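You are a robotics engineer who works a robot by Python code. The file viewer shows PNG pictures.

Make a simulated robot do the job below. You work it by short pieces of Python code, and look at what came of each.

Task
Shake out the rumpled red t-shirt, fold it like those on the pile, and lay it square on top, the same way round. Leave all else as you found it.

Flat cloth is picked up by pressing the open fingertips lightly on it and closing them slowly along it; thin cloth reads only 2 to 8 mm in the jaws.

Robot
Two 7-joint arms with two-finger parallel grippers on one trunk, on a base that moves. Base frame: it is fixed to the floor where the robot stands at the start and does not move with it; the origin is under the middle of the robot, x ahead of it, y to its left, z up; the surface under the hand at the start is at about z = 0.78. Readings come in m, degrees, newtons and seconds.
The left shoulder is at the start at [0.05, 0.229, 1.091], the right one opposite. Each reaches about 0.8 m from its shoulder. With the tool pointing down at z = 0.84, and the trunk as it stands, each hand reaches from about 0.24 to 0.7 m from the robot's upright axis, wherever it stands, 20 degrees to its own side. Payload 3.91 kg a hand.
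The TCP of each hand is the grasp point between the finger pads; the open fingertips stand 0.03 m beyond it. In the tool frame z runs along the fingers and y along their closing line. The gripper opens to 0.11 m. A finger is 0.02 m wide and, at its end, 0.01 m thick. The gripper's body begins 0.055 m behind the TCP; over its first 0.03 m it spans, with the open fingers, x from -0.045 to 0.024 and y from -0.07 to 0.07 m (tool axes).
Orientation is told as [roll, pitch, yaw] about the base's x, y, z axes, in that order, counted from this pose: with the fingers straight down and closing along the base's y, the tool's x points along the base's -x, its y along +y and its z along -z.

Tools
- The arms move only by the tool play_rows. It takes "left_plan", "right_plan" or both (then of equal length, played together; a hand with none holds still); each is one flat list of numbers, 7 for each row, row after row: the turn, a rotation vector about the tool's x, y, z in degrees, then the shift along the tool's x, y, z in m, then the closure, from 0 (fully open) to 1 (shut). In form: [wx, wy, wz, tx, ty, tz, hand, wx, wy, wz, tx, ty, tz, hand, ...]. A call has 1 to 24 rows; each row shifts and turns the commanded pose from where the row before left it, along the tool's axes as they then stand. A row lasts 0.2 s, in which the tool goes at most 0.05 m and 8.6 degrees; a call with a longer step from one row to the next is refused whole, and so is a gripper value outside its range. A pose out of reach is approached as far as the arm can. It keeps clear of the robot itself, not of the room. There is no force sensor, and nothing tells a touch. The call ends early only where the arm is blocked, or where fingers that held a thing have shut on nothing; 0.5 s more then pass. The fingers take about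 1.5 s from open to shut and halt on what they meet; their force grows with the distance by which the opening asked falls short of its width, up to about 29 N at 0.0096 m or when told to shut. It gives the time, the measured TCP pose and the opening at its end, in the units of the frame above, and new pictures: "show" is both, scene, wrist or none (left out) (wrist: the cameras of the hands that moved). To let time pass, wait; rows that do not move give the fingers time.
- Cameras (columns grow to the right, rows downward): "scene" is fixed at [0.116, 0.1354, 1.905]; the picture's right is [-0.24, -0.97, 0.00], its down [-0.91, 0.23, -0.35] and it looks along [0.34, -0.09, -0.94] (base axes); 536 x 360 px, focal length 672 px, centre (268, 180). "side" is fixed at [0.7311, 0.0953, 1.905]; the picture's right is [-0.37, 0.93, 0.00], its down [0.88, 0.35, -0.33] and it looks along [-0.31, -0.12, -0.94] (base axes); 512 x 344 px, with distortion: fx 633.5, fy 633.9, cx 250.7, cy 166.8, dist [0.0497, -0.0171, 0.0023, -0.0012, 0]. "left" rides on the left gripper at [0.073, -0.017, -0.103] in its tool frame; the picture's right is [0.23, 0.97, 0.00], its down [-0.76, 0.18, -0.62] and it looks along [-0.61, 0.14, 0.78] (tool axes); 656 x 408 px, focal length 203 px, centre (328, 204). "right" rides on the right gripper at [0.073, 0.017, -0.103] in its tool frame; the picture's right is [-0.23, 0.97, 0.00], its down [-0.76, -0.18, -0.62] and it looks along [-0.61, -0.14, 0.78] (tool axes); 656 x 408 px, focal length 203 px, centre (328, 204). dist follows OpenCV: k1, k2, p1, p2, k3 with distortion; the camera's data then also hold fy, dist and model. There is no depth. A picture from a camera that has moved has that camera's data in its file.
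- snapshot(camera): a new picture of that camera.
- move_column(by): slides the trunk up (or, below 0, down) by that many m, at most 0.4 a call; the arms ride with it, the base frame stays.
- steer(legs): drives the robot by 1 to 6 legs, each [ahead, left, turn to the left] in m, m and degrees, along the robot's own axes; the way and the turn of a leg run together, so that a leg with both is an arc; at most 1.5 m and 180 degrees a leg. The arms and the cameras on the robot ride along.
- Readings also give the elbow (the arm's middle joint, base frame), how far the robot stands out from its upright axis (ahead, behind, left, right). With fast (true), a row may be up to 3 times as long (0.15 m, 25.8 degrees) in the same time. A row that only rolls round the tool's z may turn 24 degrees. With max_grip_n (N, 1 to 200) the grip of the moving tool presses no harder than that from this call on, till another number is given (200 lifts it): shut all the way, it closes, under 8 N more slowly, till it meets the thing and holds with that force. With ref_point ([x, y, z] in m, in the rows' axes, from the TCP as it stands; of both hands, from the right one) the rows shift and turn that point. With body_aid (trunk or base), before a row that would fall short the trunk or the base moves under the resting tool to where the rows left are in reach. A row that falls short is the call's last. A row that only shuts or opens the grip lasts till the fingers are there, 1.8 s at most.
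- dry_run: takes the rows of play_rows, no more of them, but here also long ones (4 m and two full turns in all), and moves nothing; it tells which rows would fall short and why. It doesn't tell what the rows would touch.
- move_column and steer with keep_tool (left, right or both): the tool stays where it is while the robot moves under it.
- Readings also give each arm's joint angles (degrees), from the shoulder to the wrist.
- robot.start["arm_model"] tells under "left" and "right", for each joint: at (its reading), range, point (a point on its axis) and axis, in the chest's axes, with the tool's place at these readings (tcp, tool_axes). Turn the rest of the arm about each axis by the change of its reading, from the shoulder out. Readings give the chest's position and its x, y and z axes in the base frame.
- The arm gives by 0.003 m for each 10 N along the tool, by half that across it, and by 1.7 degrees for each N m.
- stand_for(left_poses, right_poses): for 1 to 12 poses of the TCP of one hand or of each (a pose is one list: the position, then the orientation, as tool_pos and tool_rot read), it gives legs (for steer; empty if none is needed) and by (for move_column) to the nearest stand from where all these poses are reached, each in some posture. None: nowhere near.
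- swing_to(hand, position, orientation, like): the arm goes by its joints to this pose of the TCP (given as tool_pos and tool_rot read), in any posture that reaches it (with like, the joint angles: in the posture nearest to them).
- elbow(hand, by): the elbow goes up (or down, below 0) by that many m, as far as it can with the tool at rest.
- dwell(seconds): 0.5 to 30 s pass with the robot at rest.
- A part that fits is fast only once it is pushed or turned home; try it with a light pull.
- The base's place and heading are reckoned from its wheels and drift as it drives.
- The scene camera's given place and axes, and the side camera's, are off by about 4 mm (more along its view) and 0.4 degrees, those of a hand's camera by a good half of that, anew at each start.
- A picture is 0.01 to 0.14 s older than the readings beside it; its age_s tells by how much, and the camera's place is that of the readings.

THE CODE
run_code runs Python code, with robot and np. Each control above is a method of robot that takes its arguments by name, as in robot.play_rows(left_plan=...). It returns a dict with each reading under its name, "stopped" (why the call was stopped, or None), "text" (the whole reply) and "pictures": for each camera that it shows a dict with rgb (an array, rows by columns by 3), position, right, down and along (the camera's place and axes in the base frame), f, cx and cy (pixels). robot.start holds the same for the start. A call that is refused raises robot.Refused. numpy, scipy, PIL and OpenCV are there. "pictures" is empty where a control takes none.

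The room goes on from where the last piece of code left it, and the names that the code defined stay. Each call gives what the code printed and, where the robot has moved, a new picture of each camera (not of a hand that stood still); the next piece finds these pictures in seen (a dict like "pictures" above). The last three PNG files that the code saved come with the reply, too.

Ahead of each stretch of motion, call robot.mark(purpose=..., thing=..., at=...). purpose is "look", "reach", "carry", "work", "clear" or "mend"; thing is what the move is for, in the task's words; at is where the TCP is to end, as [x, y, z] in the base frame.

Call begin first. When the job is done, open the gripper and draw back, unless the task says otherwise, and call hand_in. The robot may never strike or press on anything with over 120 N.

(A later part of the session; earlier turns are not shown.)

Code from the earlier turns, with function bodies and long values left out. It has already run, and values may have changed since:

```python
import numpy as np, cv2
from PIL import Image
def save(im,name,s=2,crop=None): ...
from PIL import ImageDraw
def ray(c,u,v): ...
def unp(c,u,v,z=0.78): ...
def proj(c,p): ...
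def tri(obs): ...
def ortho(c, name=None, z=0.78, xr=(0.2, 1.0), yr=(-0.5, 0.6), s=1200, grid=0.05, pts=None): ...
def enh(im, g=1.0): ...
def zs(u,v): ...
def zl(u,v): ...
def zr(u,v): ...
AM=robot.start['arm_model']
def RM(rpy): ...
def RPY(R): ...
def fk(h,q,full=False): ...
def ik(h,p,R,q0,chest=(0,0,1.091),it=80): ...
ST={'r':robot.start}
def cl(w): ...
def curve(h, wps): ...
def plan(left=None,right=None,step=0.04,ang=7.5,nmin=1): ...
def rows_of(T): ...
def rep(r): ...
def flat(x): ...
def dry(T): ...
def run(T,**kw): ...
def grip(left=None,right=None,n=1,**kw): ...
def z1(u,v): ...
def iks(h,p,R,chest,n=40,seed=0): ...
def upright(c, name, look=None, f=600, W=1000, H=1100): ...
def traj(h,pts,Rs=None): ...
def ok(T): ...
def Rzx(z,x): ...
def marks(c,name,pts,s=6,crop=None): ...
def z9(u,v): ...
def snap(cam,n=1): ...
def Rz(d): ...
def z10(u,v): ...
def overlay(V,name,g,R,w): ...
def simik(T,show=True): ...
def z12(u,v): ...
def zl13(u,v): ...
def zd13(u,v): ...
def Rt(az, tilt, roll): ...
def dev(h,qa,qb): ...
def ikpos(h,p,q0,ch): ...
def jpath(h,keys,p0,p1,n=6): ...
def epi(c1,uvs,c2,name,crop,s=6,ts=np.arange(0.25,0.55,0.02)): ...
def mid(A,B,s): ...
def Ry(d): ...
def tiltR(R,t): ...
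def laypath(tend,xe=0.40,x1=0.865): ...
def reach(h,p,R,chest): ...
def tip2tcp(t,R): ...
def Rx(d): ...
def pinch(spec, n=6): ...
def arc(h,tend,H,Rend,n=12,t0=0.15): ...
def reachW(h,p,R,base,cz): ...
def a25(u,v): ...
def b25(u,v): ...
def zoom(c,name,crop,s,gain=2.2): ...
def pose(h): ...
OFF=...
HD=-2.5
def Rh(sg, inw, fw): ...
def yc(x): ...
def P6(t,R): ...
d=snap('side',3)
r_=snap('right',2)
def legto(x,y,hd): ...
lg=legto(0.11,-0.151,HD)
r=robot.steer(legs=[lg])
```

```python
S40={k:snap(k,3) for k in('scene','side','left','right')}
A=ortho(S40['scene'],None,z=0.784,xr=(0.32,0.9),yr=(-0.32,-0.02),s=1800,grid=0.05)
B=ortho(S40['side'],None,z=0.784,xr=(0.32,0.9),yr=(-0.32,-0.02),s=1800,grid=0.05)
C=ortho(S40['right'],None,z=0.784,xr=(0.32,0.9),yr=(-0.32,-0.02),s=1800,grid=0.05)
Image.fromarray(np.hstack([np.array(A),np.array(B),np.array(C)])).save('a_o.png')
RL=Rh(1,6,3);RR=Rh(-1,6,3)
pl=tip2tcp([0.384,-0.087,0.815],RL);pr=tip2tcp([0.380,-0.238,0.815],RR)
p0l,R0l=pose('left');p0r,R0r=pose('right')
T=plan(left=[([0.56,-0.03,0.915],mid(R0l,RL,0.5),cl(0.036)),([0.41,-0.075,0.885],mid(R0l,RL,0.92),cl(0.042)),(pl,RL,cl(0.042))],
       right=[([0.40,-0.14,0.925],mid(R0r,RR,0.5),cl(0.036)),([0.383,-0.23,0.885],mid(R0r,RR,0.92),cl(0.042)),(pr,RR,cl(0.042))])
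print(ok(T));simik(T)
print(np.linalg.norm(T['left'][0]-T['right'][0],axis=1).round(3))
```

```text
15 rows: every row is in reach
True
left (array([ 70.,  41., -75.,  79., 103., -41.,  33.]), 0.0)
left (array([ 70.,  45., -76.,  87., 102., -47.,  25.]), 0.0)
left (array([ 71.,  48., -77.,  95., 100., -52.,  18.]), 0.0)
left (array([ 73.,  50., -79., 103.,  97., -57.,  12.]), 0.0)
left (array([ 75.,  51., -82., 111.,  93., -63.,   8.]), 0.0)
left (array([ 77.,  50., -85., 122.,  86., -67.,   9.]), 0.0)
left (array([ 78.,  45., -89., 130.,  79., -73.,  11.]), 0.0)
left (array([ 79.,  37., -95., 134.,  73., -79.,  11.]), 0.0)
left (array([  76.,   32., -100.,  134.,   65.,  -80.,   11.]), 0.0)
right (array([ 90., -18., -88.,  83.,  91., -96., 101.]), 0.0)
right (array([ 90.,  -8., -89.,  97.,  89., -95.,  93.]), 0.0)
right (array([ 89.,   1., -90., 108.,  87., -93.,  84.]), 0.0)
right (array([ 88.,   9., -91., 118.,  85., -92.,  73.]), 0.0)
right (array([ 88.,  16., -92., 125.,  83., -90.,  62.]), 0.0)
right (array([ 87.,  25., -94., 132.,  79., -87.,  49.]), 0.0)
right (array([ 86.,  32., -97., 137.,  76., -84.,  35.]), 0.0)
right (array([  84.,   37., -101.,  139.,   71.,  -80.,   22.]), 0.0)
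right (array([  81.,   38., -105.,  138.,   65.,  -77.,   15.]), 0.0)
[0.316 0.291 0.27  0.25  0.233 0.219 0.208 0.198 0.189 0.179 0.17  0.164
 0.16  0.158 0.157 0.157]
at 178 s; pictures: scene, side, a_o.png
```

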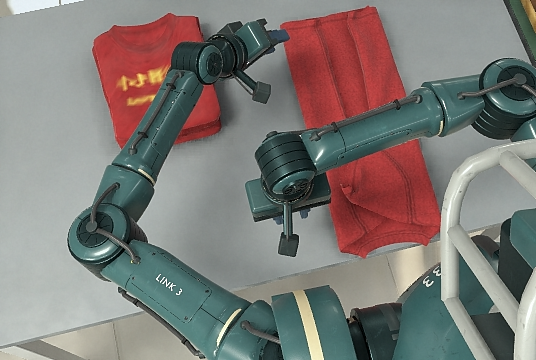

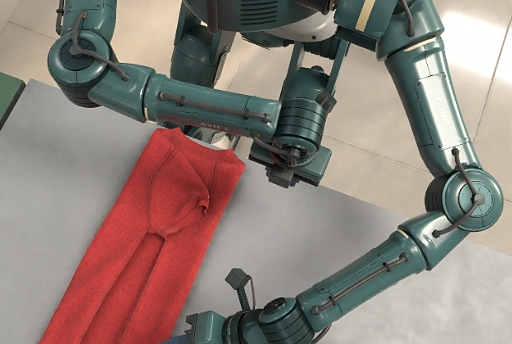

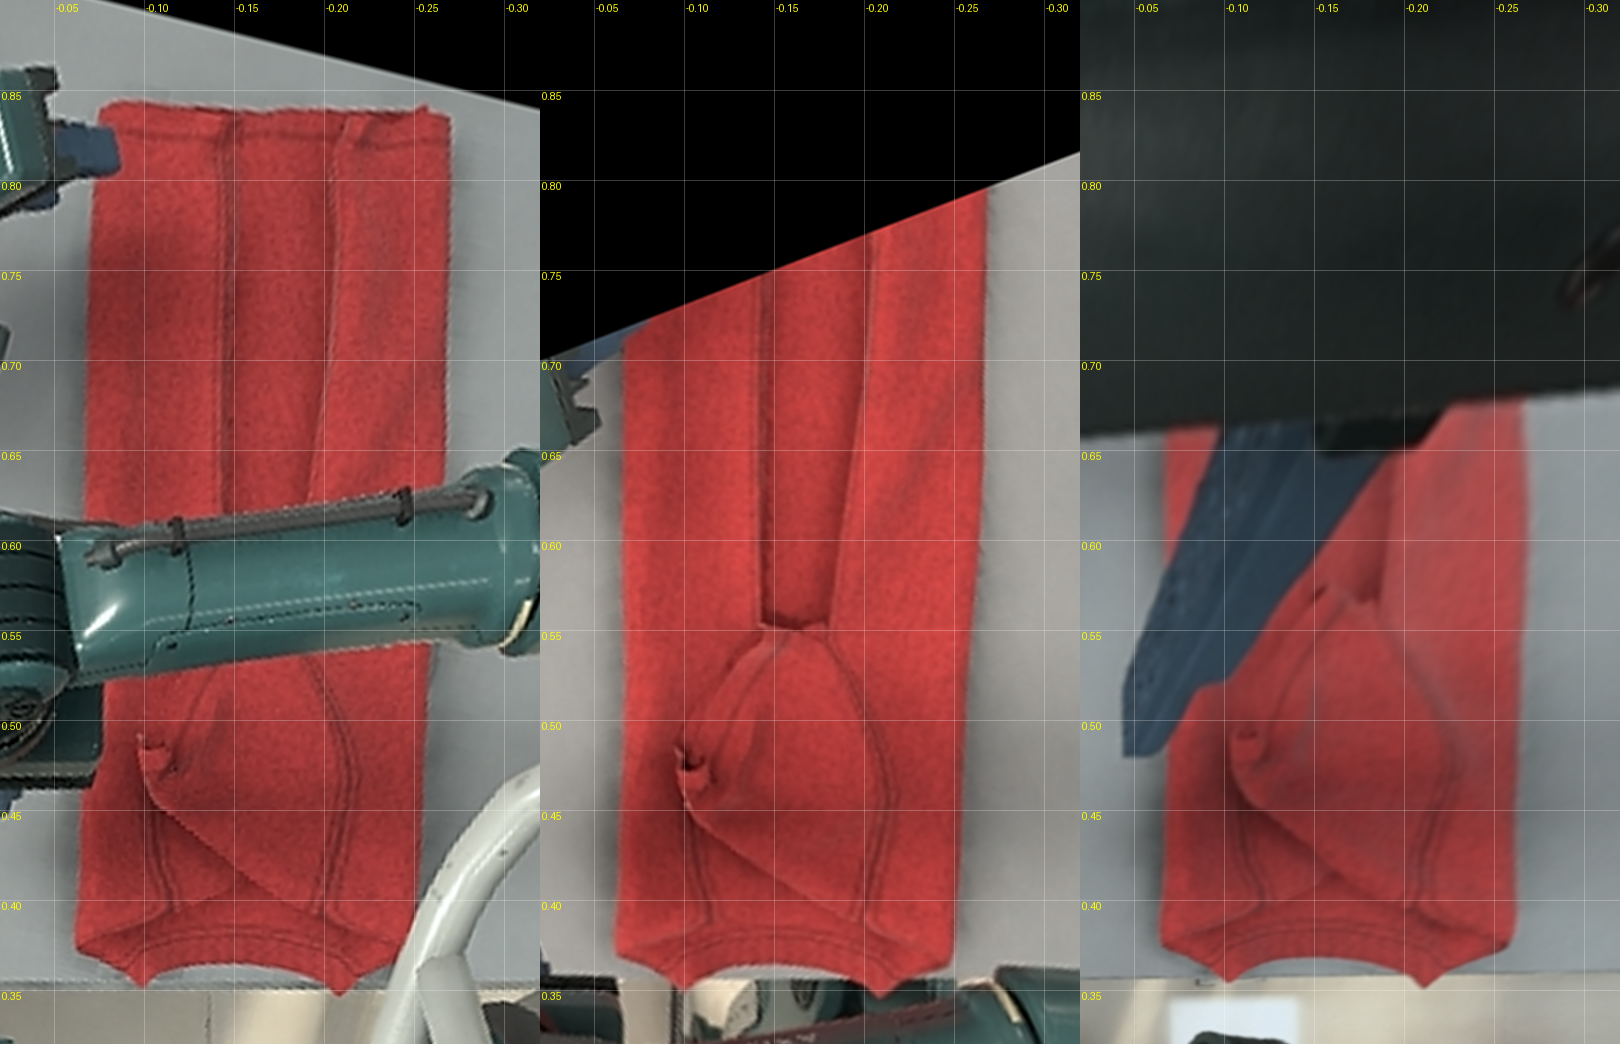

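```python
pl=tip2tcp([0.383,-0.083,0.812],RL);pr=tip2tcp([0.383,-0.241,0.812],RR)
T=plan(left=[([0.57,-0.03,0.915],mid(R0l,RL,0.5),cl(0.036)),([0.41,-0.073,0.882],mid(R0l,RL,0.92),cl(0.040)),(pl,RL,cl(0.040))],
       right=[([0.41,-0.14,0.925],mid(R0r,RR,0.5),cl(0.036)),([0.39,-0.232,0.882],mid(R0r,RR,0.92),cl(0.040)),(pr,RR,cl(0.040))])
robot.mark(purpose='reach',thing='shoulders of the red t-shirt',at=[float(x) for x in pr])
if ok(T):
    run(T)
    l=snap('left',2);r_=snap('right',2)
    A=ortho(l,None,z=0.783,xr=(0.32,0.46),yr=(-0.29,-0.03),s=4000,grid=0.02)
    B=ortho(r_,None,z=0.783,xr=(0.32,0.46),yr=(-0.29,-0.03),s=4000,grid=0.02)
    Image.fromarray(np.vstack([np.array(A),np.array(B)])).save('a_o.png')
```

```text
15 rows: every row is in reach
t 181.8 stopped None base [0.1106, -0.1454, -2.9] chest [0.1102, -0.1471, 1.1309]
  left [0.3814, -0.0802, 0.8416] [3.1, -6.1, -92.9] w 0.0398 q [73.5, 36.3, -99.0, 136.2, 63.0, -81.6, 12.0]
  right [0.3813, -0.2448, 0.8432] [-2.9, -5.8, 87.8] w 0.0395 q [80.3, 36.6, -104.4, 135.5, 65.9, -76.6, 11.7]
  err left [-0.0002 -0.0004 -0.0002]
  err right [-0.     -0.0007  0.0014]
at 182 s; pictures: scene, right, left, side, a_o.png
```

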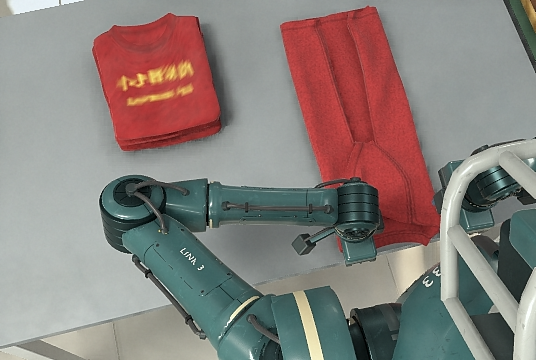

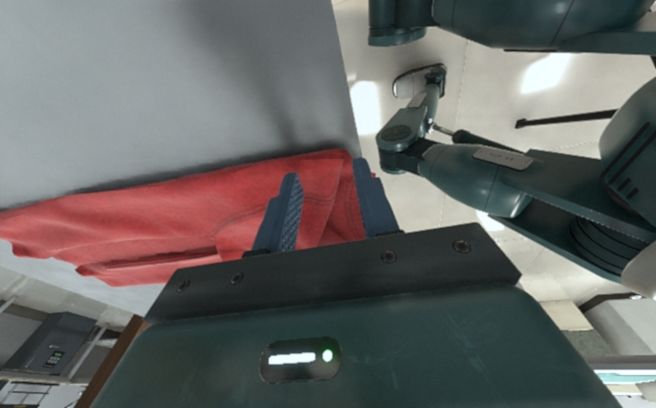

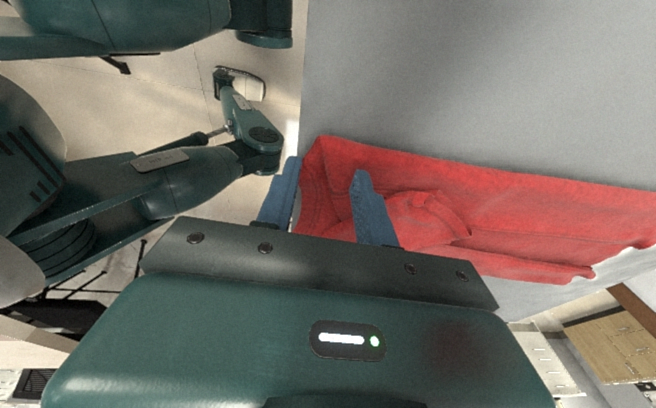

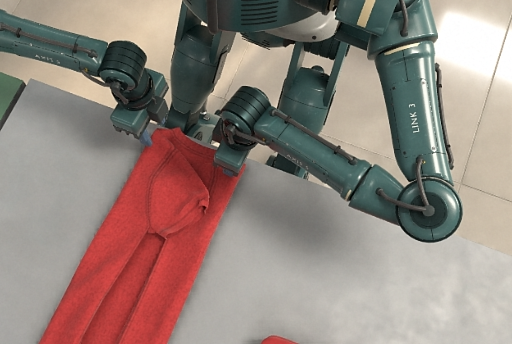

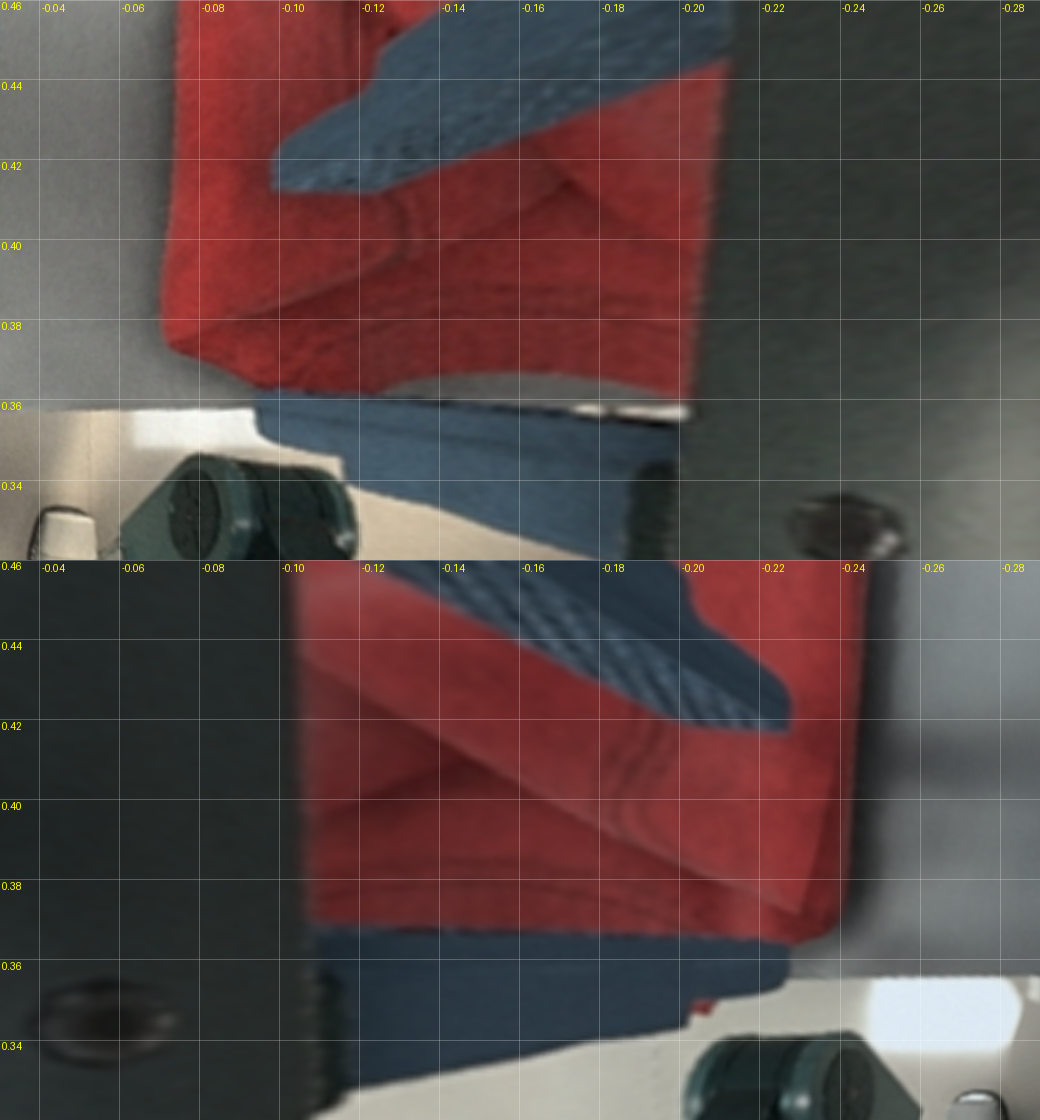

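```python
def tips(p,R,w):
    out=[]
    for s in(1,-1):
        out.append([p+R@np.array([a,s*(w/2+b),0.03]) for a,b in((0.01,0),(-0.01,0),(-0.01,0.01),(0.01,0.01))])
    return np.array(out)
def overlay(c,polys,crop,s,cols):
    x0,y0,x1,y1=crop
    I=Image.fromarray(c['rgb'][y0:y1,x0:x1]).resize(((x1-x0)*s,(y1-y0)*s),Image.LANCZOS);D=ImageDraw.Draw(I)
    for P_,col in zip(polys,cols):
        for q in P_:
            uv=(proj(c,np.array(q))-[x0-0.5,y0-0.5])*s
            D.line([tuple(u) for u in uv]+[tuple(uv[0])],fill=col,width=1)
    return np.array(I)
ims=[]
for h,c in(('left',l),('right',r_)):
    p,R=pose(h);q=p.copy();q[2]=0.814
    ims.append(overlay(c,[tips(p,R,0.04),tips(q,R,0.04)],(250,110,410,230),6,[(0,255,0),(255,255,0)]))
Image.fromarray(np.hstack(ims)).save('a_t.png')
d=snap('side',3);save(d['rgb'],'a_s.png',6,(110,100,280,230))
```

```text
at 182 s; pictures: a_t.png, a_s.png
```

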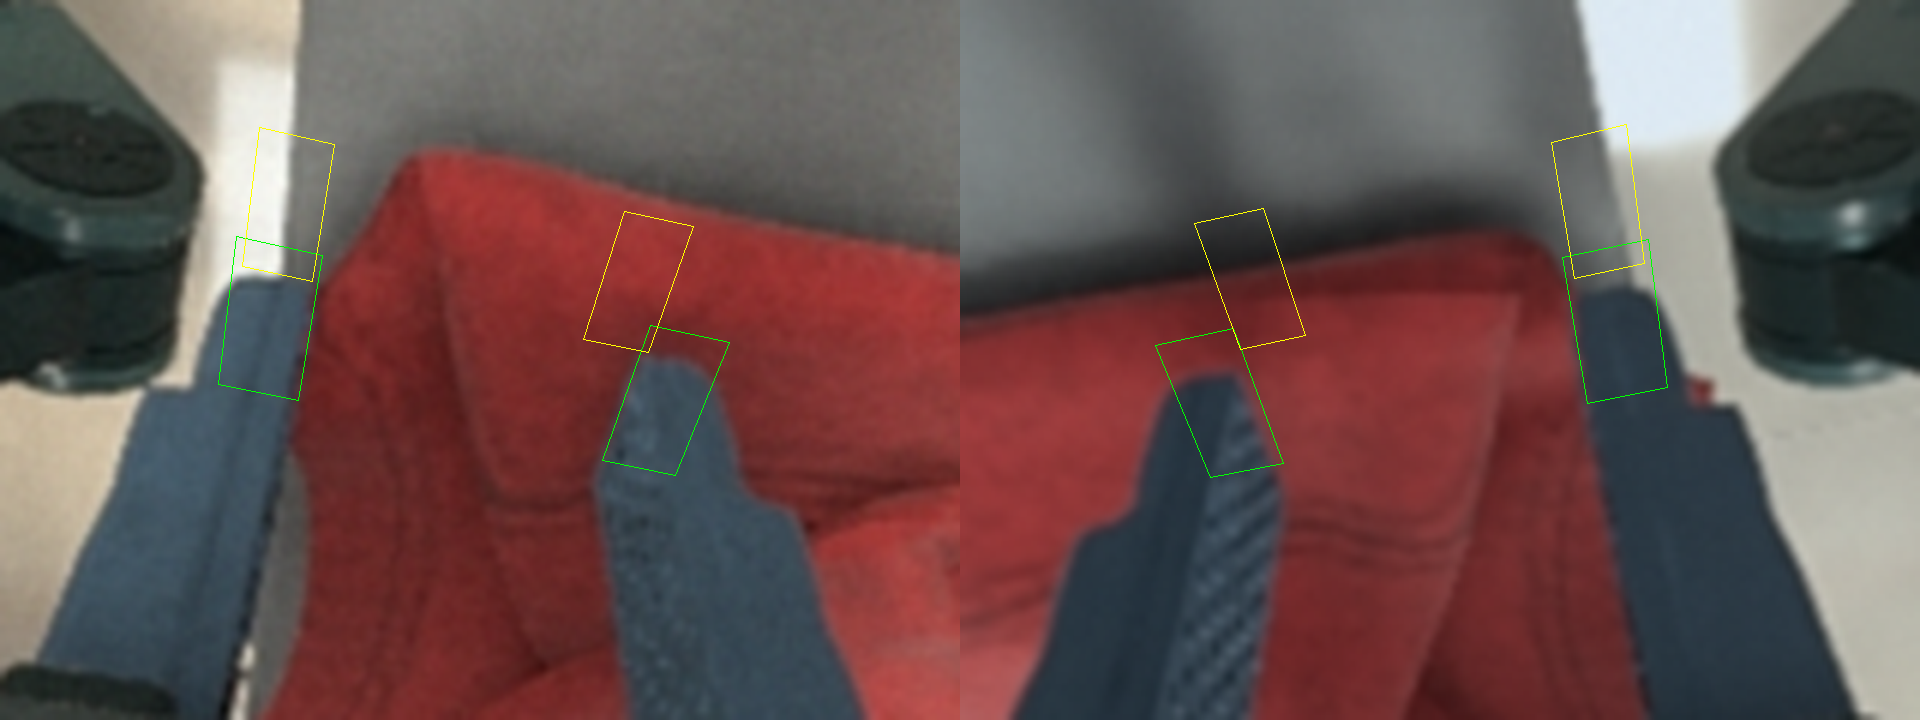

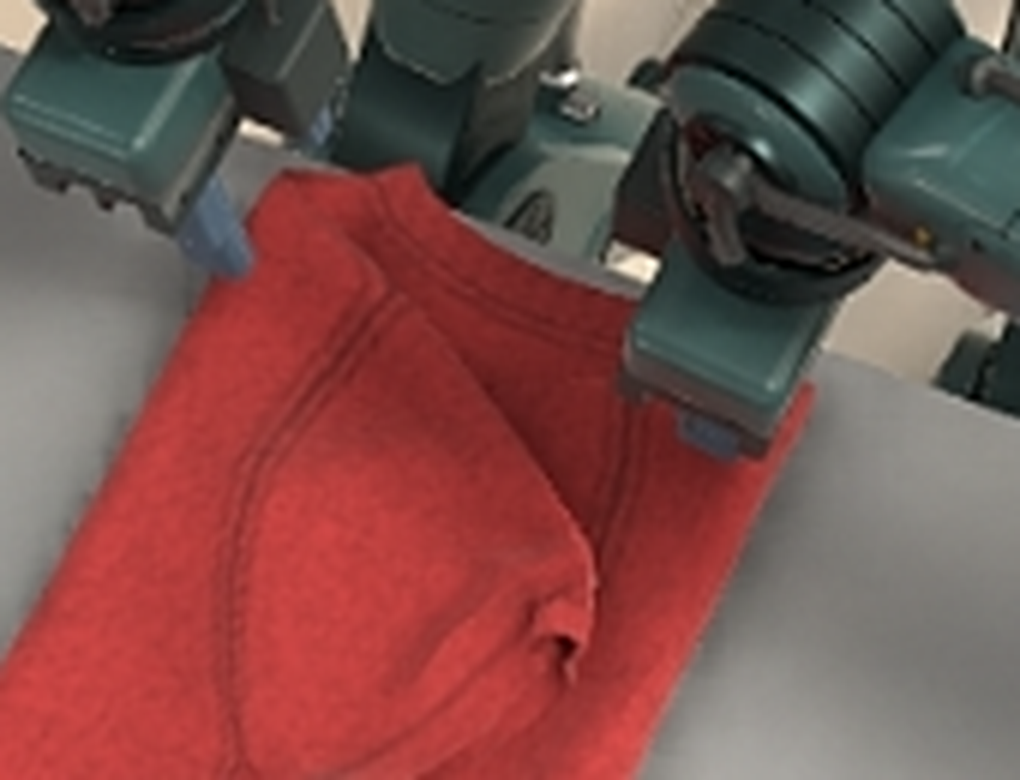

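```python
pl=tip2tcp([0.381,-0.086,0.7845],RL);pr=tip2tcp([0.379,-0.229,0.7845],RR)
print(pl,pr)
T=plan(left=[(pl+[0,0.0005,0.014],RL,cl(0.04)),(pl,RL,cl(0.04))],right=[(pr+[0,-0.001,0.014],RR,cl(0.04)),(pr,RR,cl(0.04))],step=0.012)
robot.mark(purpose='reach',thing='shoulders of the red t-shirt',at=[float(x) for x in pr])
if ok(T):
    r=run(T)
    for h,p in(('left',pl),('right',pr)):
        OFF[h]=np.array([0,0,p[2]-r[h+'_tool_pos'][2]])
    l=snap('left',2);r_=snap('right',2)
    Image.fromarray(np.hstack([overlay(c,[],(250,110,410,230),6,[]) for c in(l,r_)])).save('a_t.png')
```

```text
[ 0.37957679 -0.08279902  0.81429477] [ 0.37730322 -0.23206476  0.81429477]
3 rows: every row is in reach
t 182.8 stopped None base [0.1106, -0.1454, -2.9] chest [0.1098, -0.1472, 1.1311]
  left [0.3792, -0.0825, 0.8158] [3.3, -6.2, -93.0] w 0.0398 q [70.4, 35.6, -101.8, 134.2, 57.8, -79.7, 12.0]
  right [0.3775, -0.2323, 0.8147] [-3.1, -6.3, 87.8] w 0.0395 q [77.2, 33.2, -107.8, 132.6, 60.3, -74.3, 14.0]
  err left [-0.0004  0.0003  0.0015]
  err right [ 0.0002 -0.0002  0.0004]
at 183 s; pictures: scene, right, left, side, a_t.png
```

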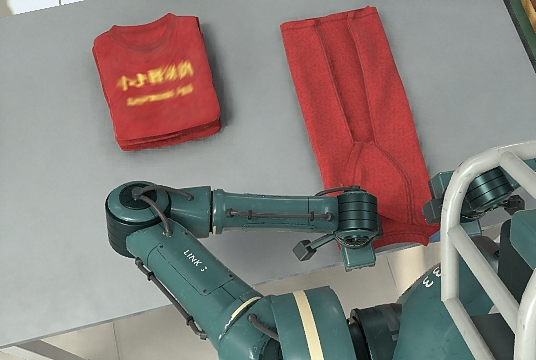

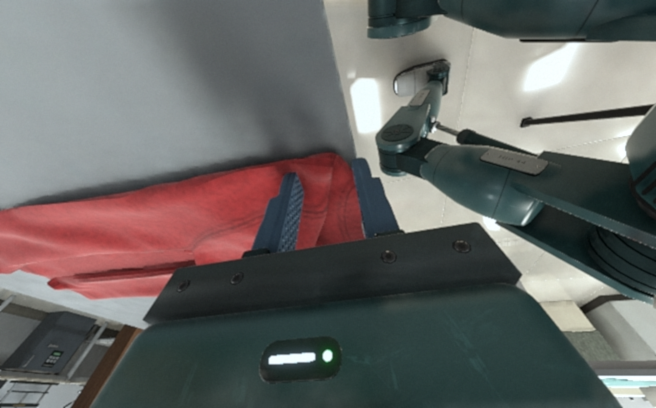

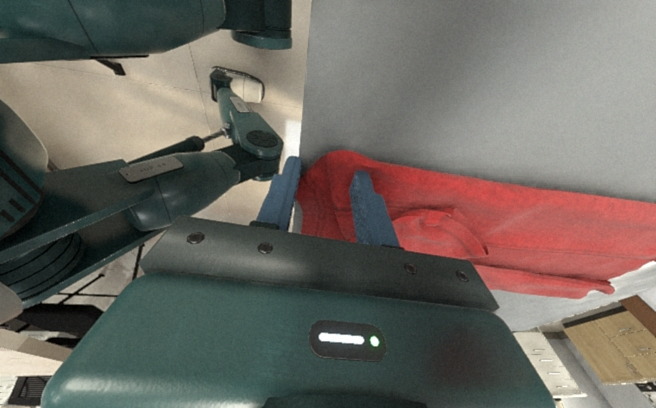

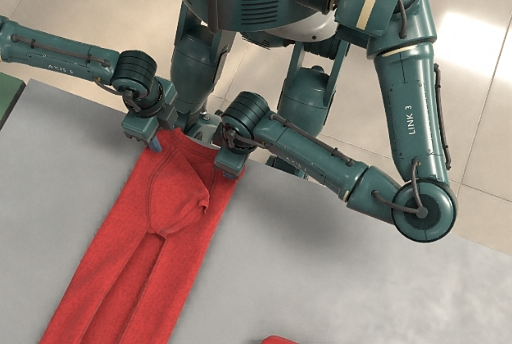

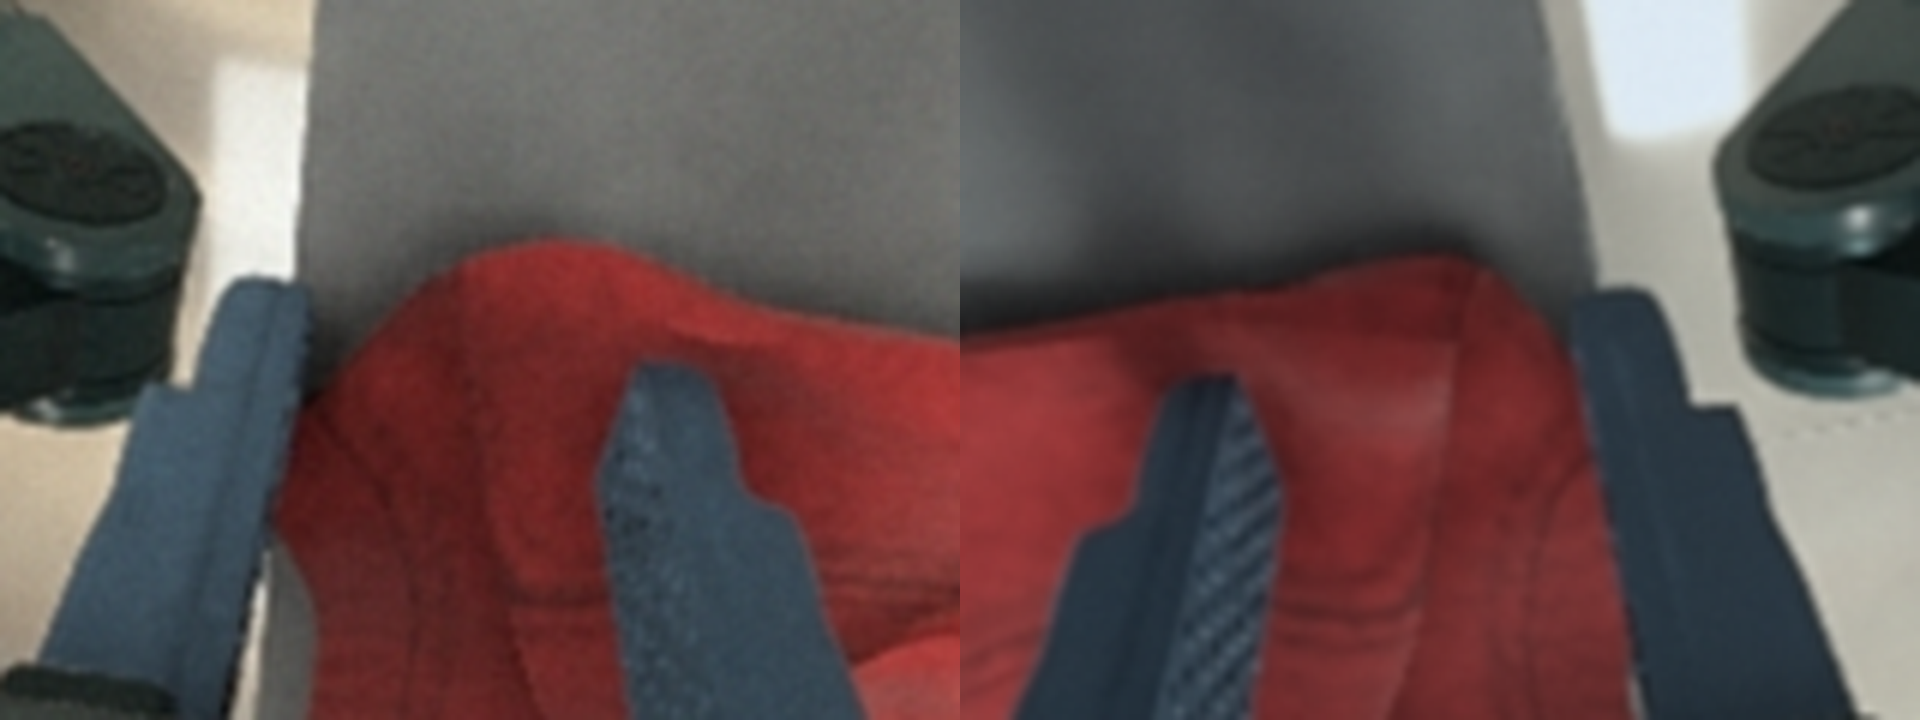

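```python
ex=Rz(HD)@np.array([1.,0,0])
r=pinch({'left':(ex*0.017+[0,0,0.001],-0.0003),'right':(ex*0.017+[0,0,0.001],-0.0018)})
l=snap('left',2);r_=snap('right',2)
Image.fromarray(np.hstack([overlay(c,[],(250,110,410,230),6,[]) for c in(l,r_)])).save('a_t.png')
```

```text
t 184.9 stopped None base [0.1106, -0.1454, -2.9] chest [0.1097, -0.1468, 1.1305]
  left [0.3954, -0.084, 0.8167] [2.9, -6.1, -93.0] w 0.0081 q [72.4, 35.5, -101.7, 131.4, 60.8, -78.1, 9.3]
  right [0.3941, -0.2323, 0.8144] [-3.0, -6.4, 87.8] w 0.0078 q [77.8, 33.6, -107.0, 129.9, 62.5, -73.1, 10.8]
  err left [-0.0008 -0.0008  0.0017]
  err right [-0.0004  0.0007  0.0009]
at 185 s; pictures: scene, right, left, side, a_t.png
```

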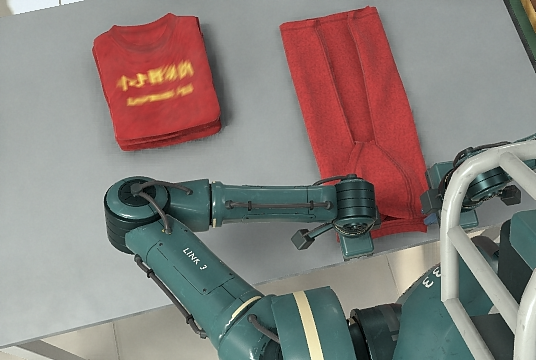

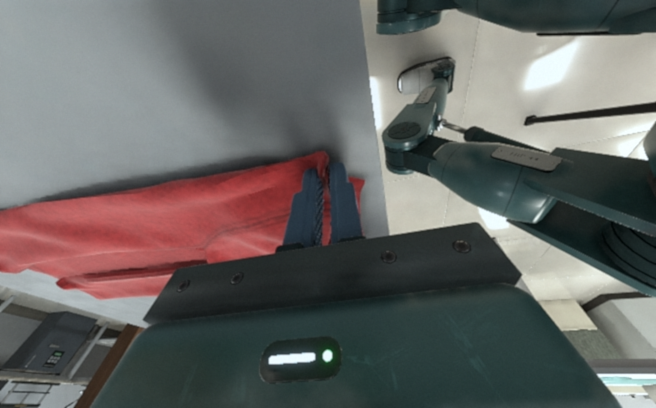

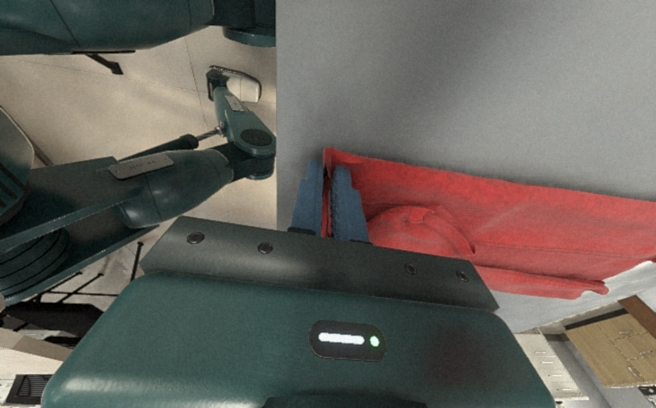

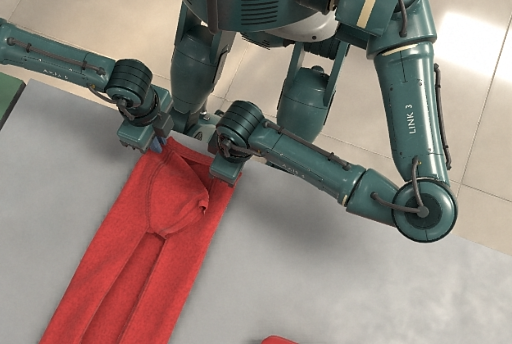

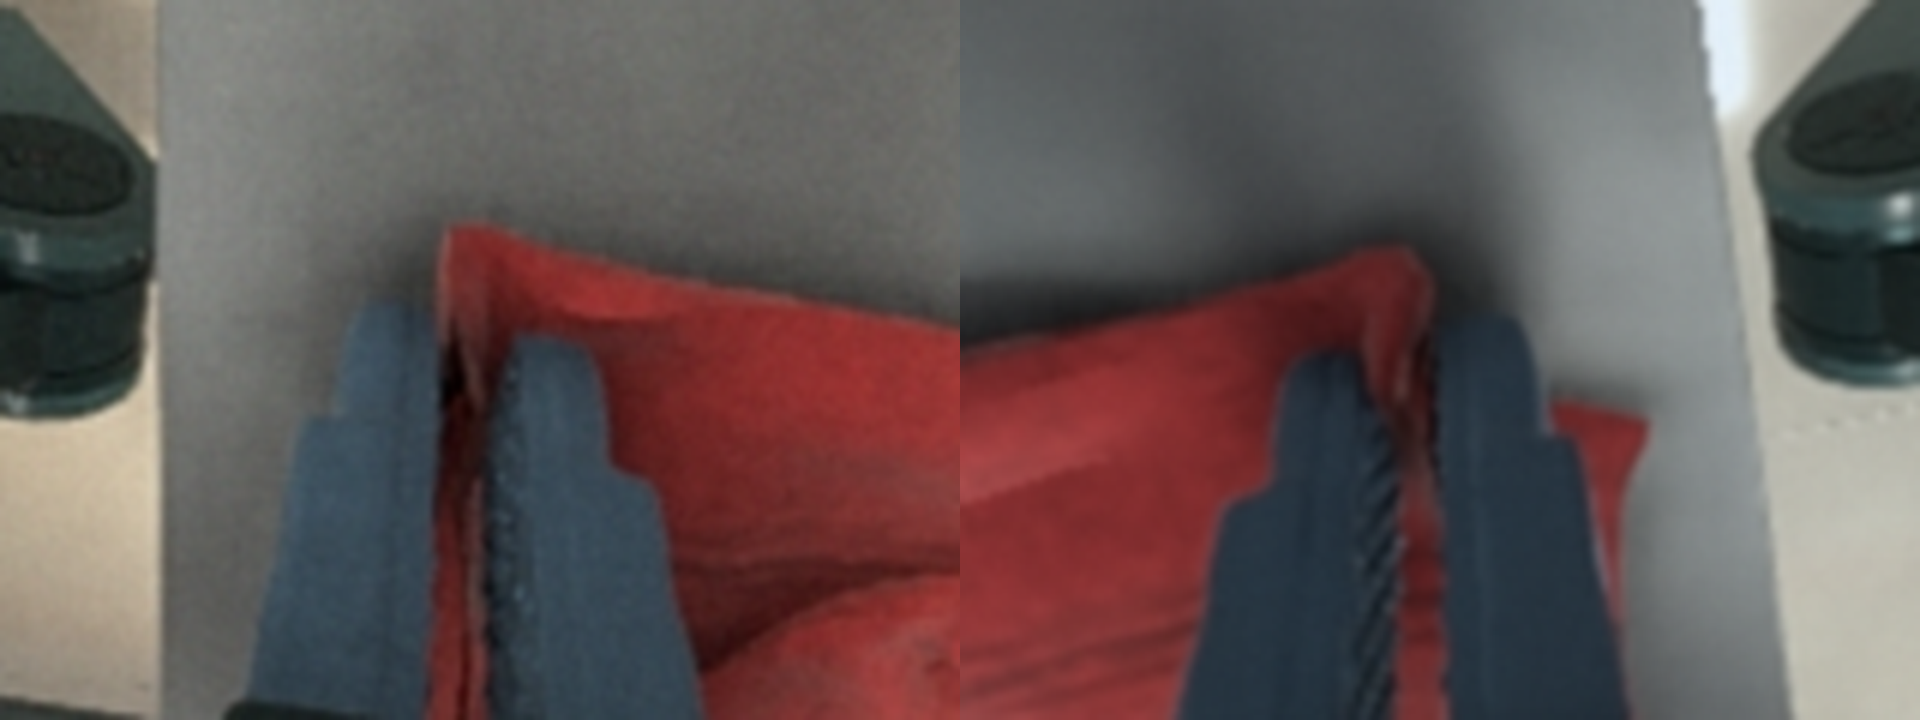

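```python
OFF['left']=np.array([0,0,-0.0017]);OFF['right']=np.array([0,0,-0.0009])
pf=np.array([0.601,-0.168,0])
T0={};TE={}
for h in('left','right'):
    p,R=pose(h);t=p+0.03*R[:,2];T0[h]=t
    u=ex@(t-pf);TE[h]=t-2*u*ex
print(T0,TE)
def along(h,f,z):
    t=T0[h]+(TE[h]-T0[h])*f;t[2]=z;return t
W={}
for h,sg in(('left',1),('right',-1)):
    W[h]=[(tip2tcp(along(h,f,z),Rh(sg,6,fw)),Rh(sg,6,fw),1.0) for f,z,fw in((0.025,0.815,3),(0.10,0.85,2),(0.24,0.872,0),(0.42,0.876,-3))]
T=plan(**W,step=0.025)
robot.mark(purpose='work',thing='fold the red t-shirt in half',at=[float(x) for x in tip2tcp([TE['right'][0],TE['right'][1],0.80],RR)])
if ok(T):
    r=run(T);OFF['left']=np.zeros(3);OFF['right']=np.zeros(3)
```

```text
{'left': array([ 0.39674908, -0.08725891,  0.78520806]), 'right': array([ 0.39579712, -0.22902325,  0.78372782])} {'left': array([ 0.81151073, -0.1053678 ,  0.78520806]), 'right': array([ 0.8001035 , -0.24667565,  0.78372782])}
9 rows: every row is in reach
t 187.2 stopped None base [0.1106, -0.1454, -2.9] chest [0.1101, -0.147, 1.1309]
  left [0.573, -0.0912, 0.9057] [-3.0, -5.8, -91.7] w 0.0036 q [84.2, 29.2, -88.9, 95.2, 89.8, -84.6, -23.5]
  right [0.5674, -0.2395, 0.9064] [3.0, -5.8, 87.4] w 0.0039 q [87.9, 27.7, -93.7, 94.0, 93.0, -81.4, -24.4]
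  err left [ 0.0004  0.0006 -0.0001]
  err right [0.0004 0.0001 0.0006]
at 187 s; pictures: scene, right, left, side
```

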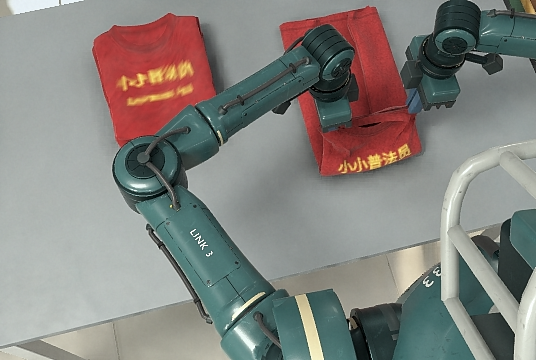

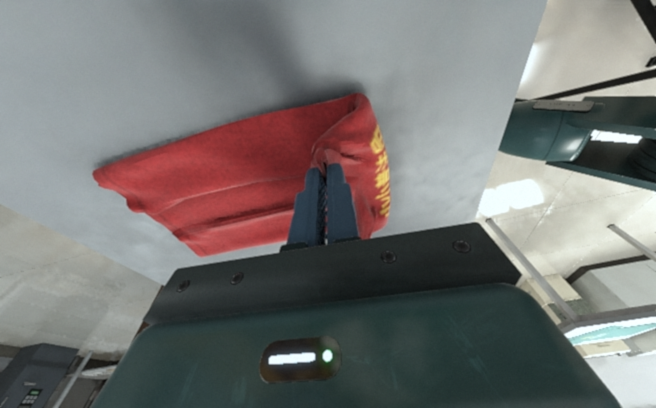

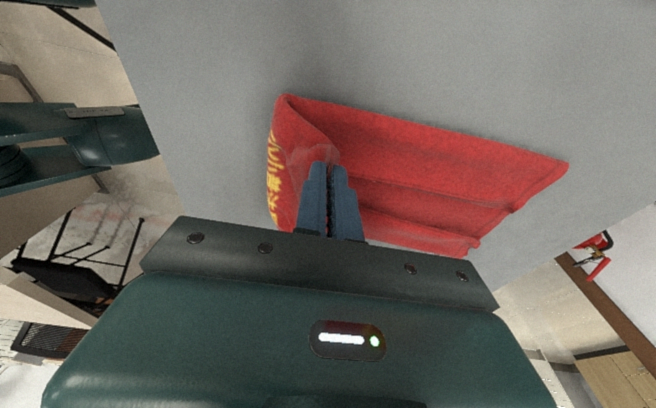

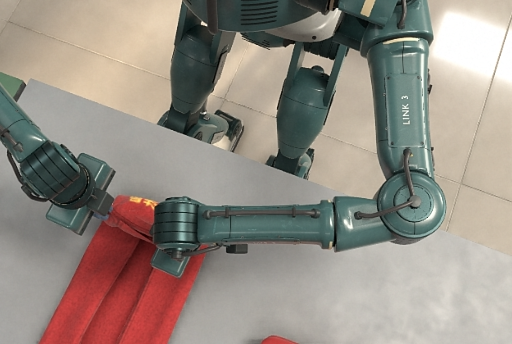

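```python
l=snap('left',3);r_=snap('right',3);c=snap('scene',3);d=snap('side',3)
Image.fromarray(np.hstack([overlay(c_,[],(245,80,405,250),6,[]) for c_ in(l,r_)])).save('a_t.png')
Image.fromarray(np.hstack([overlay(c,[],(290,60,450,200),6,[]),overlay(d,[],(70,160,230,300),6,[])])).save('a_s.png')
```

```text
at 187 s; pictures: a_t.png, a_s.png
```

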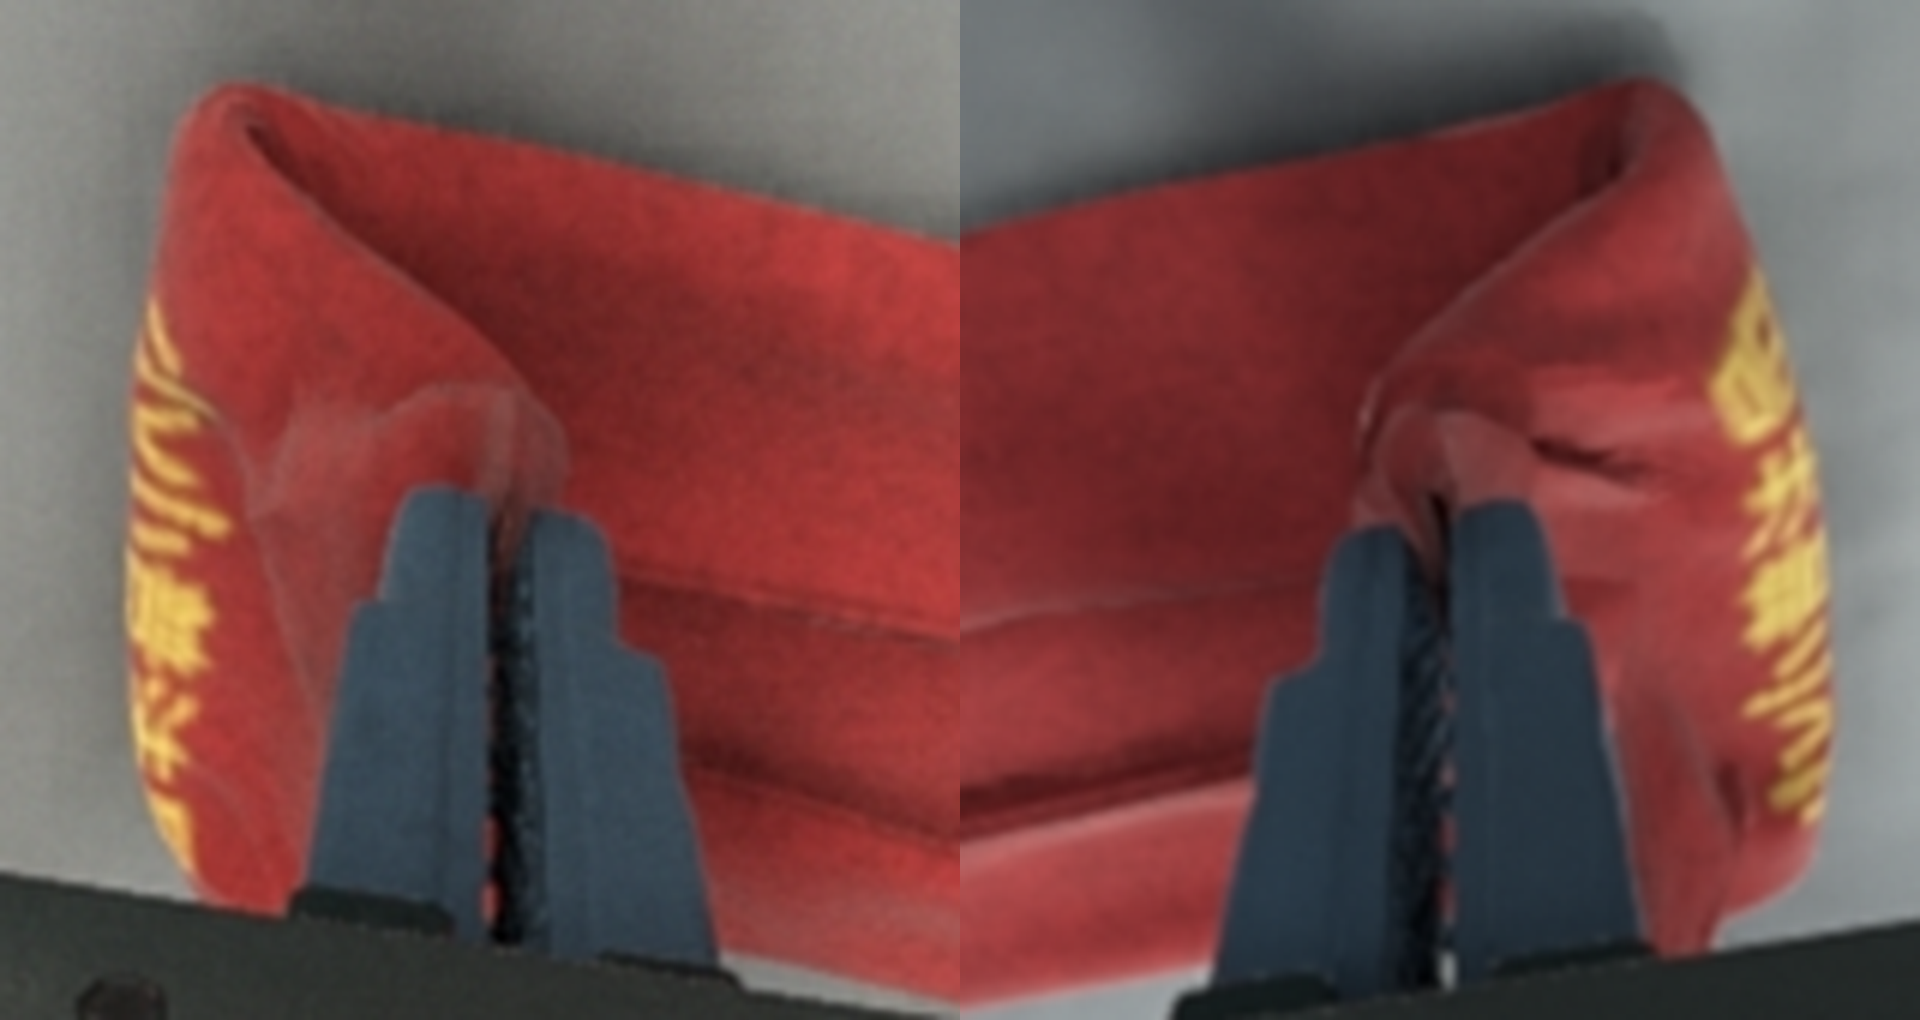

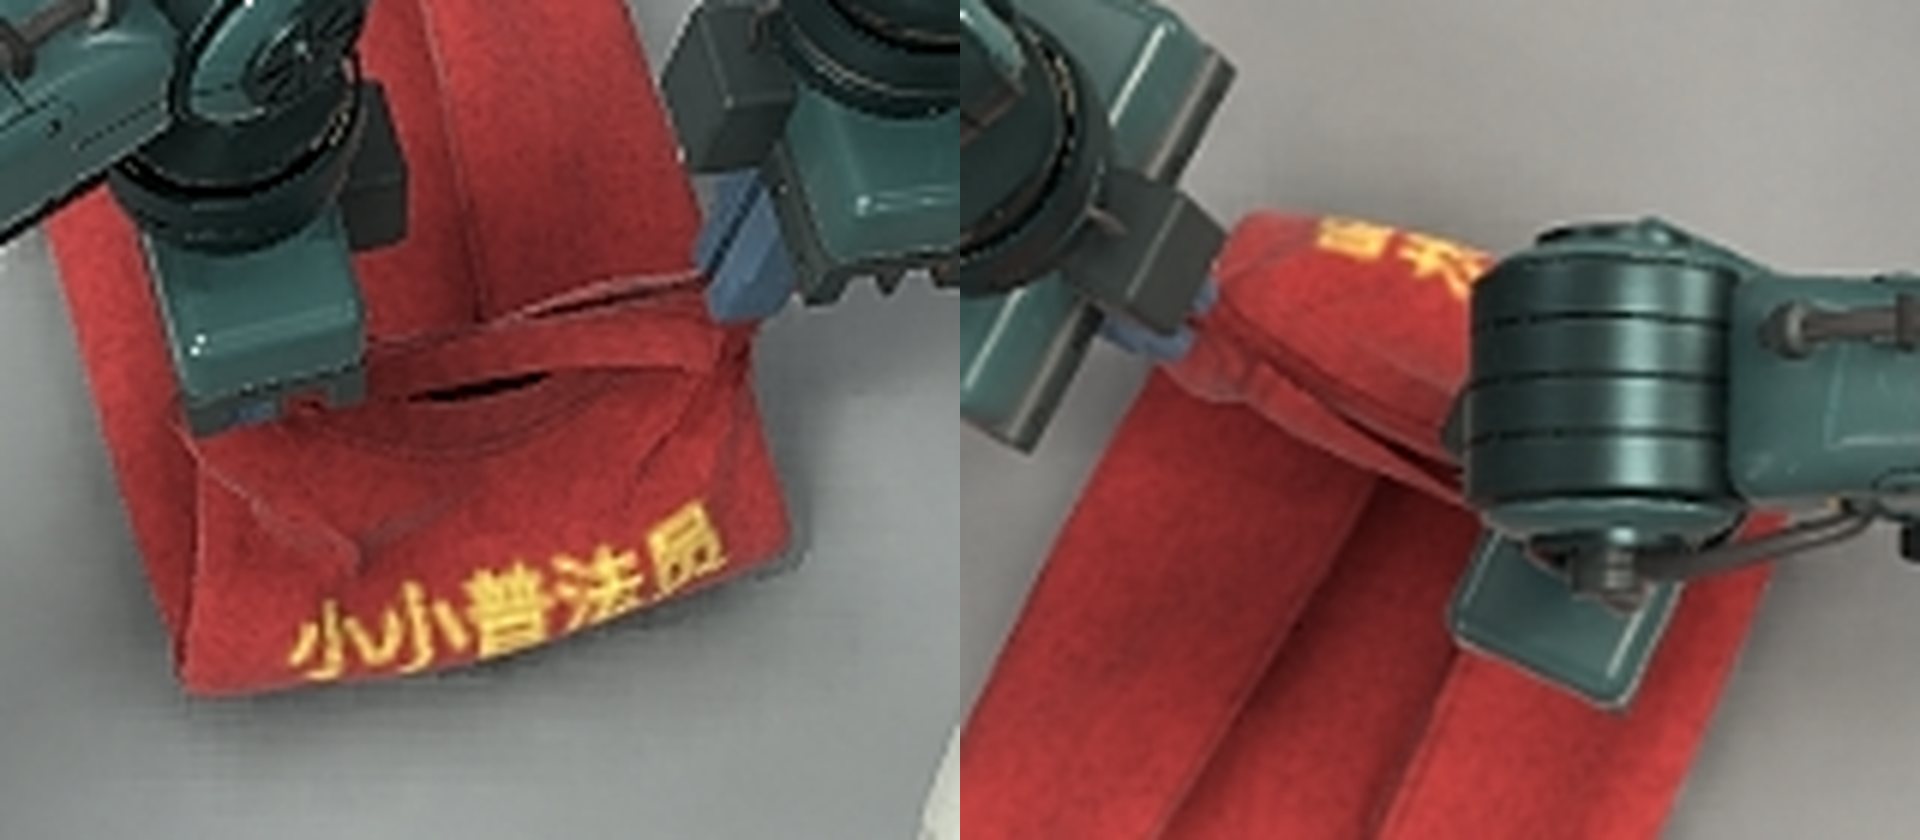

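```python
lg=legto(0.218,-0.154,-2.7);print(lg)
r=robot.steer(legs=[lg]);rep(r);print(r['text'][:300])
```

```text
[0.10769194184543972, -0.0033432692024506043, 0.19999999999999973]
t 188.9 stopped None base [0.2209, -0.1552, -2.4] chest [0.22, -0.1552, 1.1308]
  left [0.6831, -0.0963, 0.9055] [-2.9, -5.8, -91.4] w 0.0036 q [84.1, 29.4, -88.9, 95.2, 89.7, -84.5, -23.5]
  right [0.6774, -0.2454, 0.9059] [2.9, -5.8, 87.6] w 0.0039 q [87.9, 27.8, -93.8, 94.2, 92.8, -81.3, -24.2]
t: 188.9
left_tool_pos: [0.6831, -0.0963, 0.9055]
left_tool_rot: [-2.9, -5.8, -91.4]
left_grip_width: 0.0036
left_joint angles: [84.1, 29.4, -88.9, 95.2, 89.7, -84.5, -23.5]
left_elbow: [0.5641, 0.1939, 1.1029]
right_tool_pos: [0.6774, -0.2454, 0.9059]
right_tool_rot: [2.9, -5.8, 87.6]
right_grip_wi
at 189 s; pictures: scene, right, left, side
```

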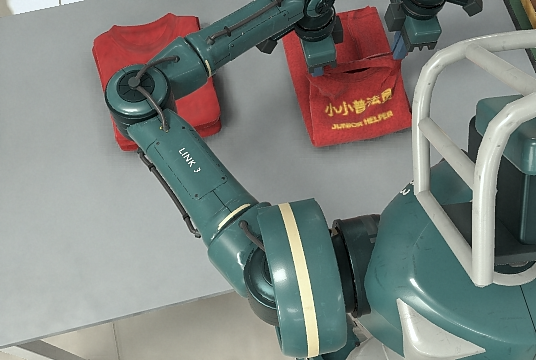

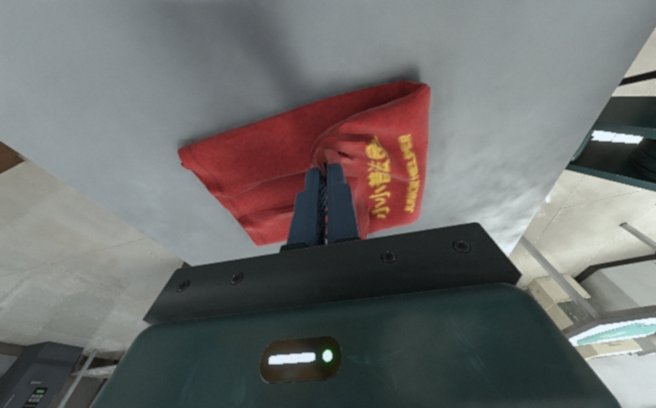

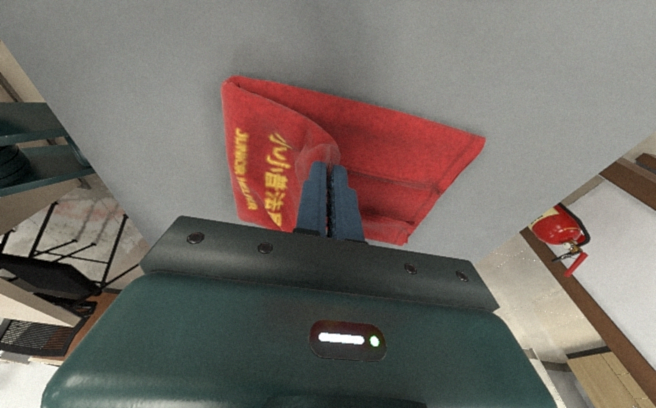

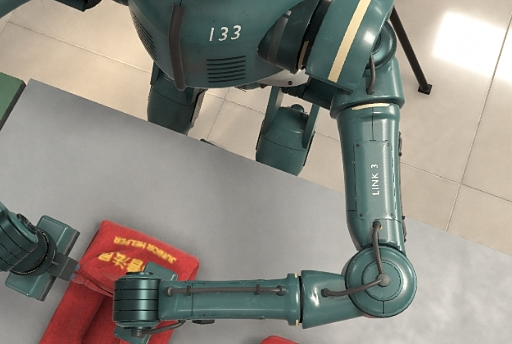

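```python
def views(name,z=0.786,xr=(0.52,0.92),yr=(-0.32,-0.02),s=1600,cams=('scene','side','left','right'),grid=0.02):
    S={k:snap(k,3) for k in cams}
    ims=[np.array(ortho(S[k],None,z=z,xr=xr,yr=yr,s=s,grid=grid)) for k in cams]
    Image.fromarray(np.hstack(ims)).save(name);return S
S41=views('a_o.png',grid=0.04)
```

```text
at 189 s; pictures: a_o.png
```

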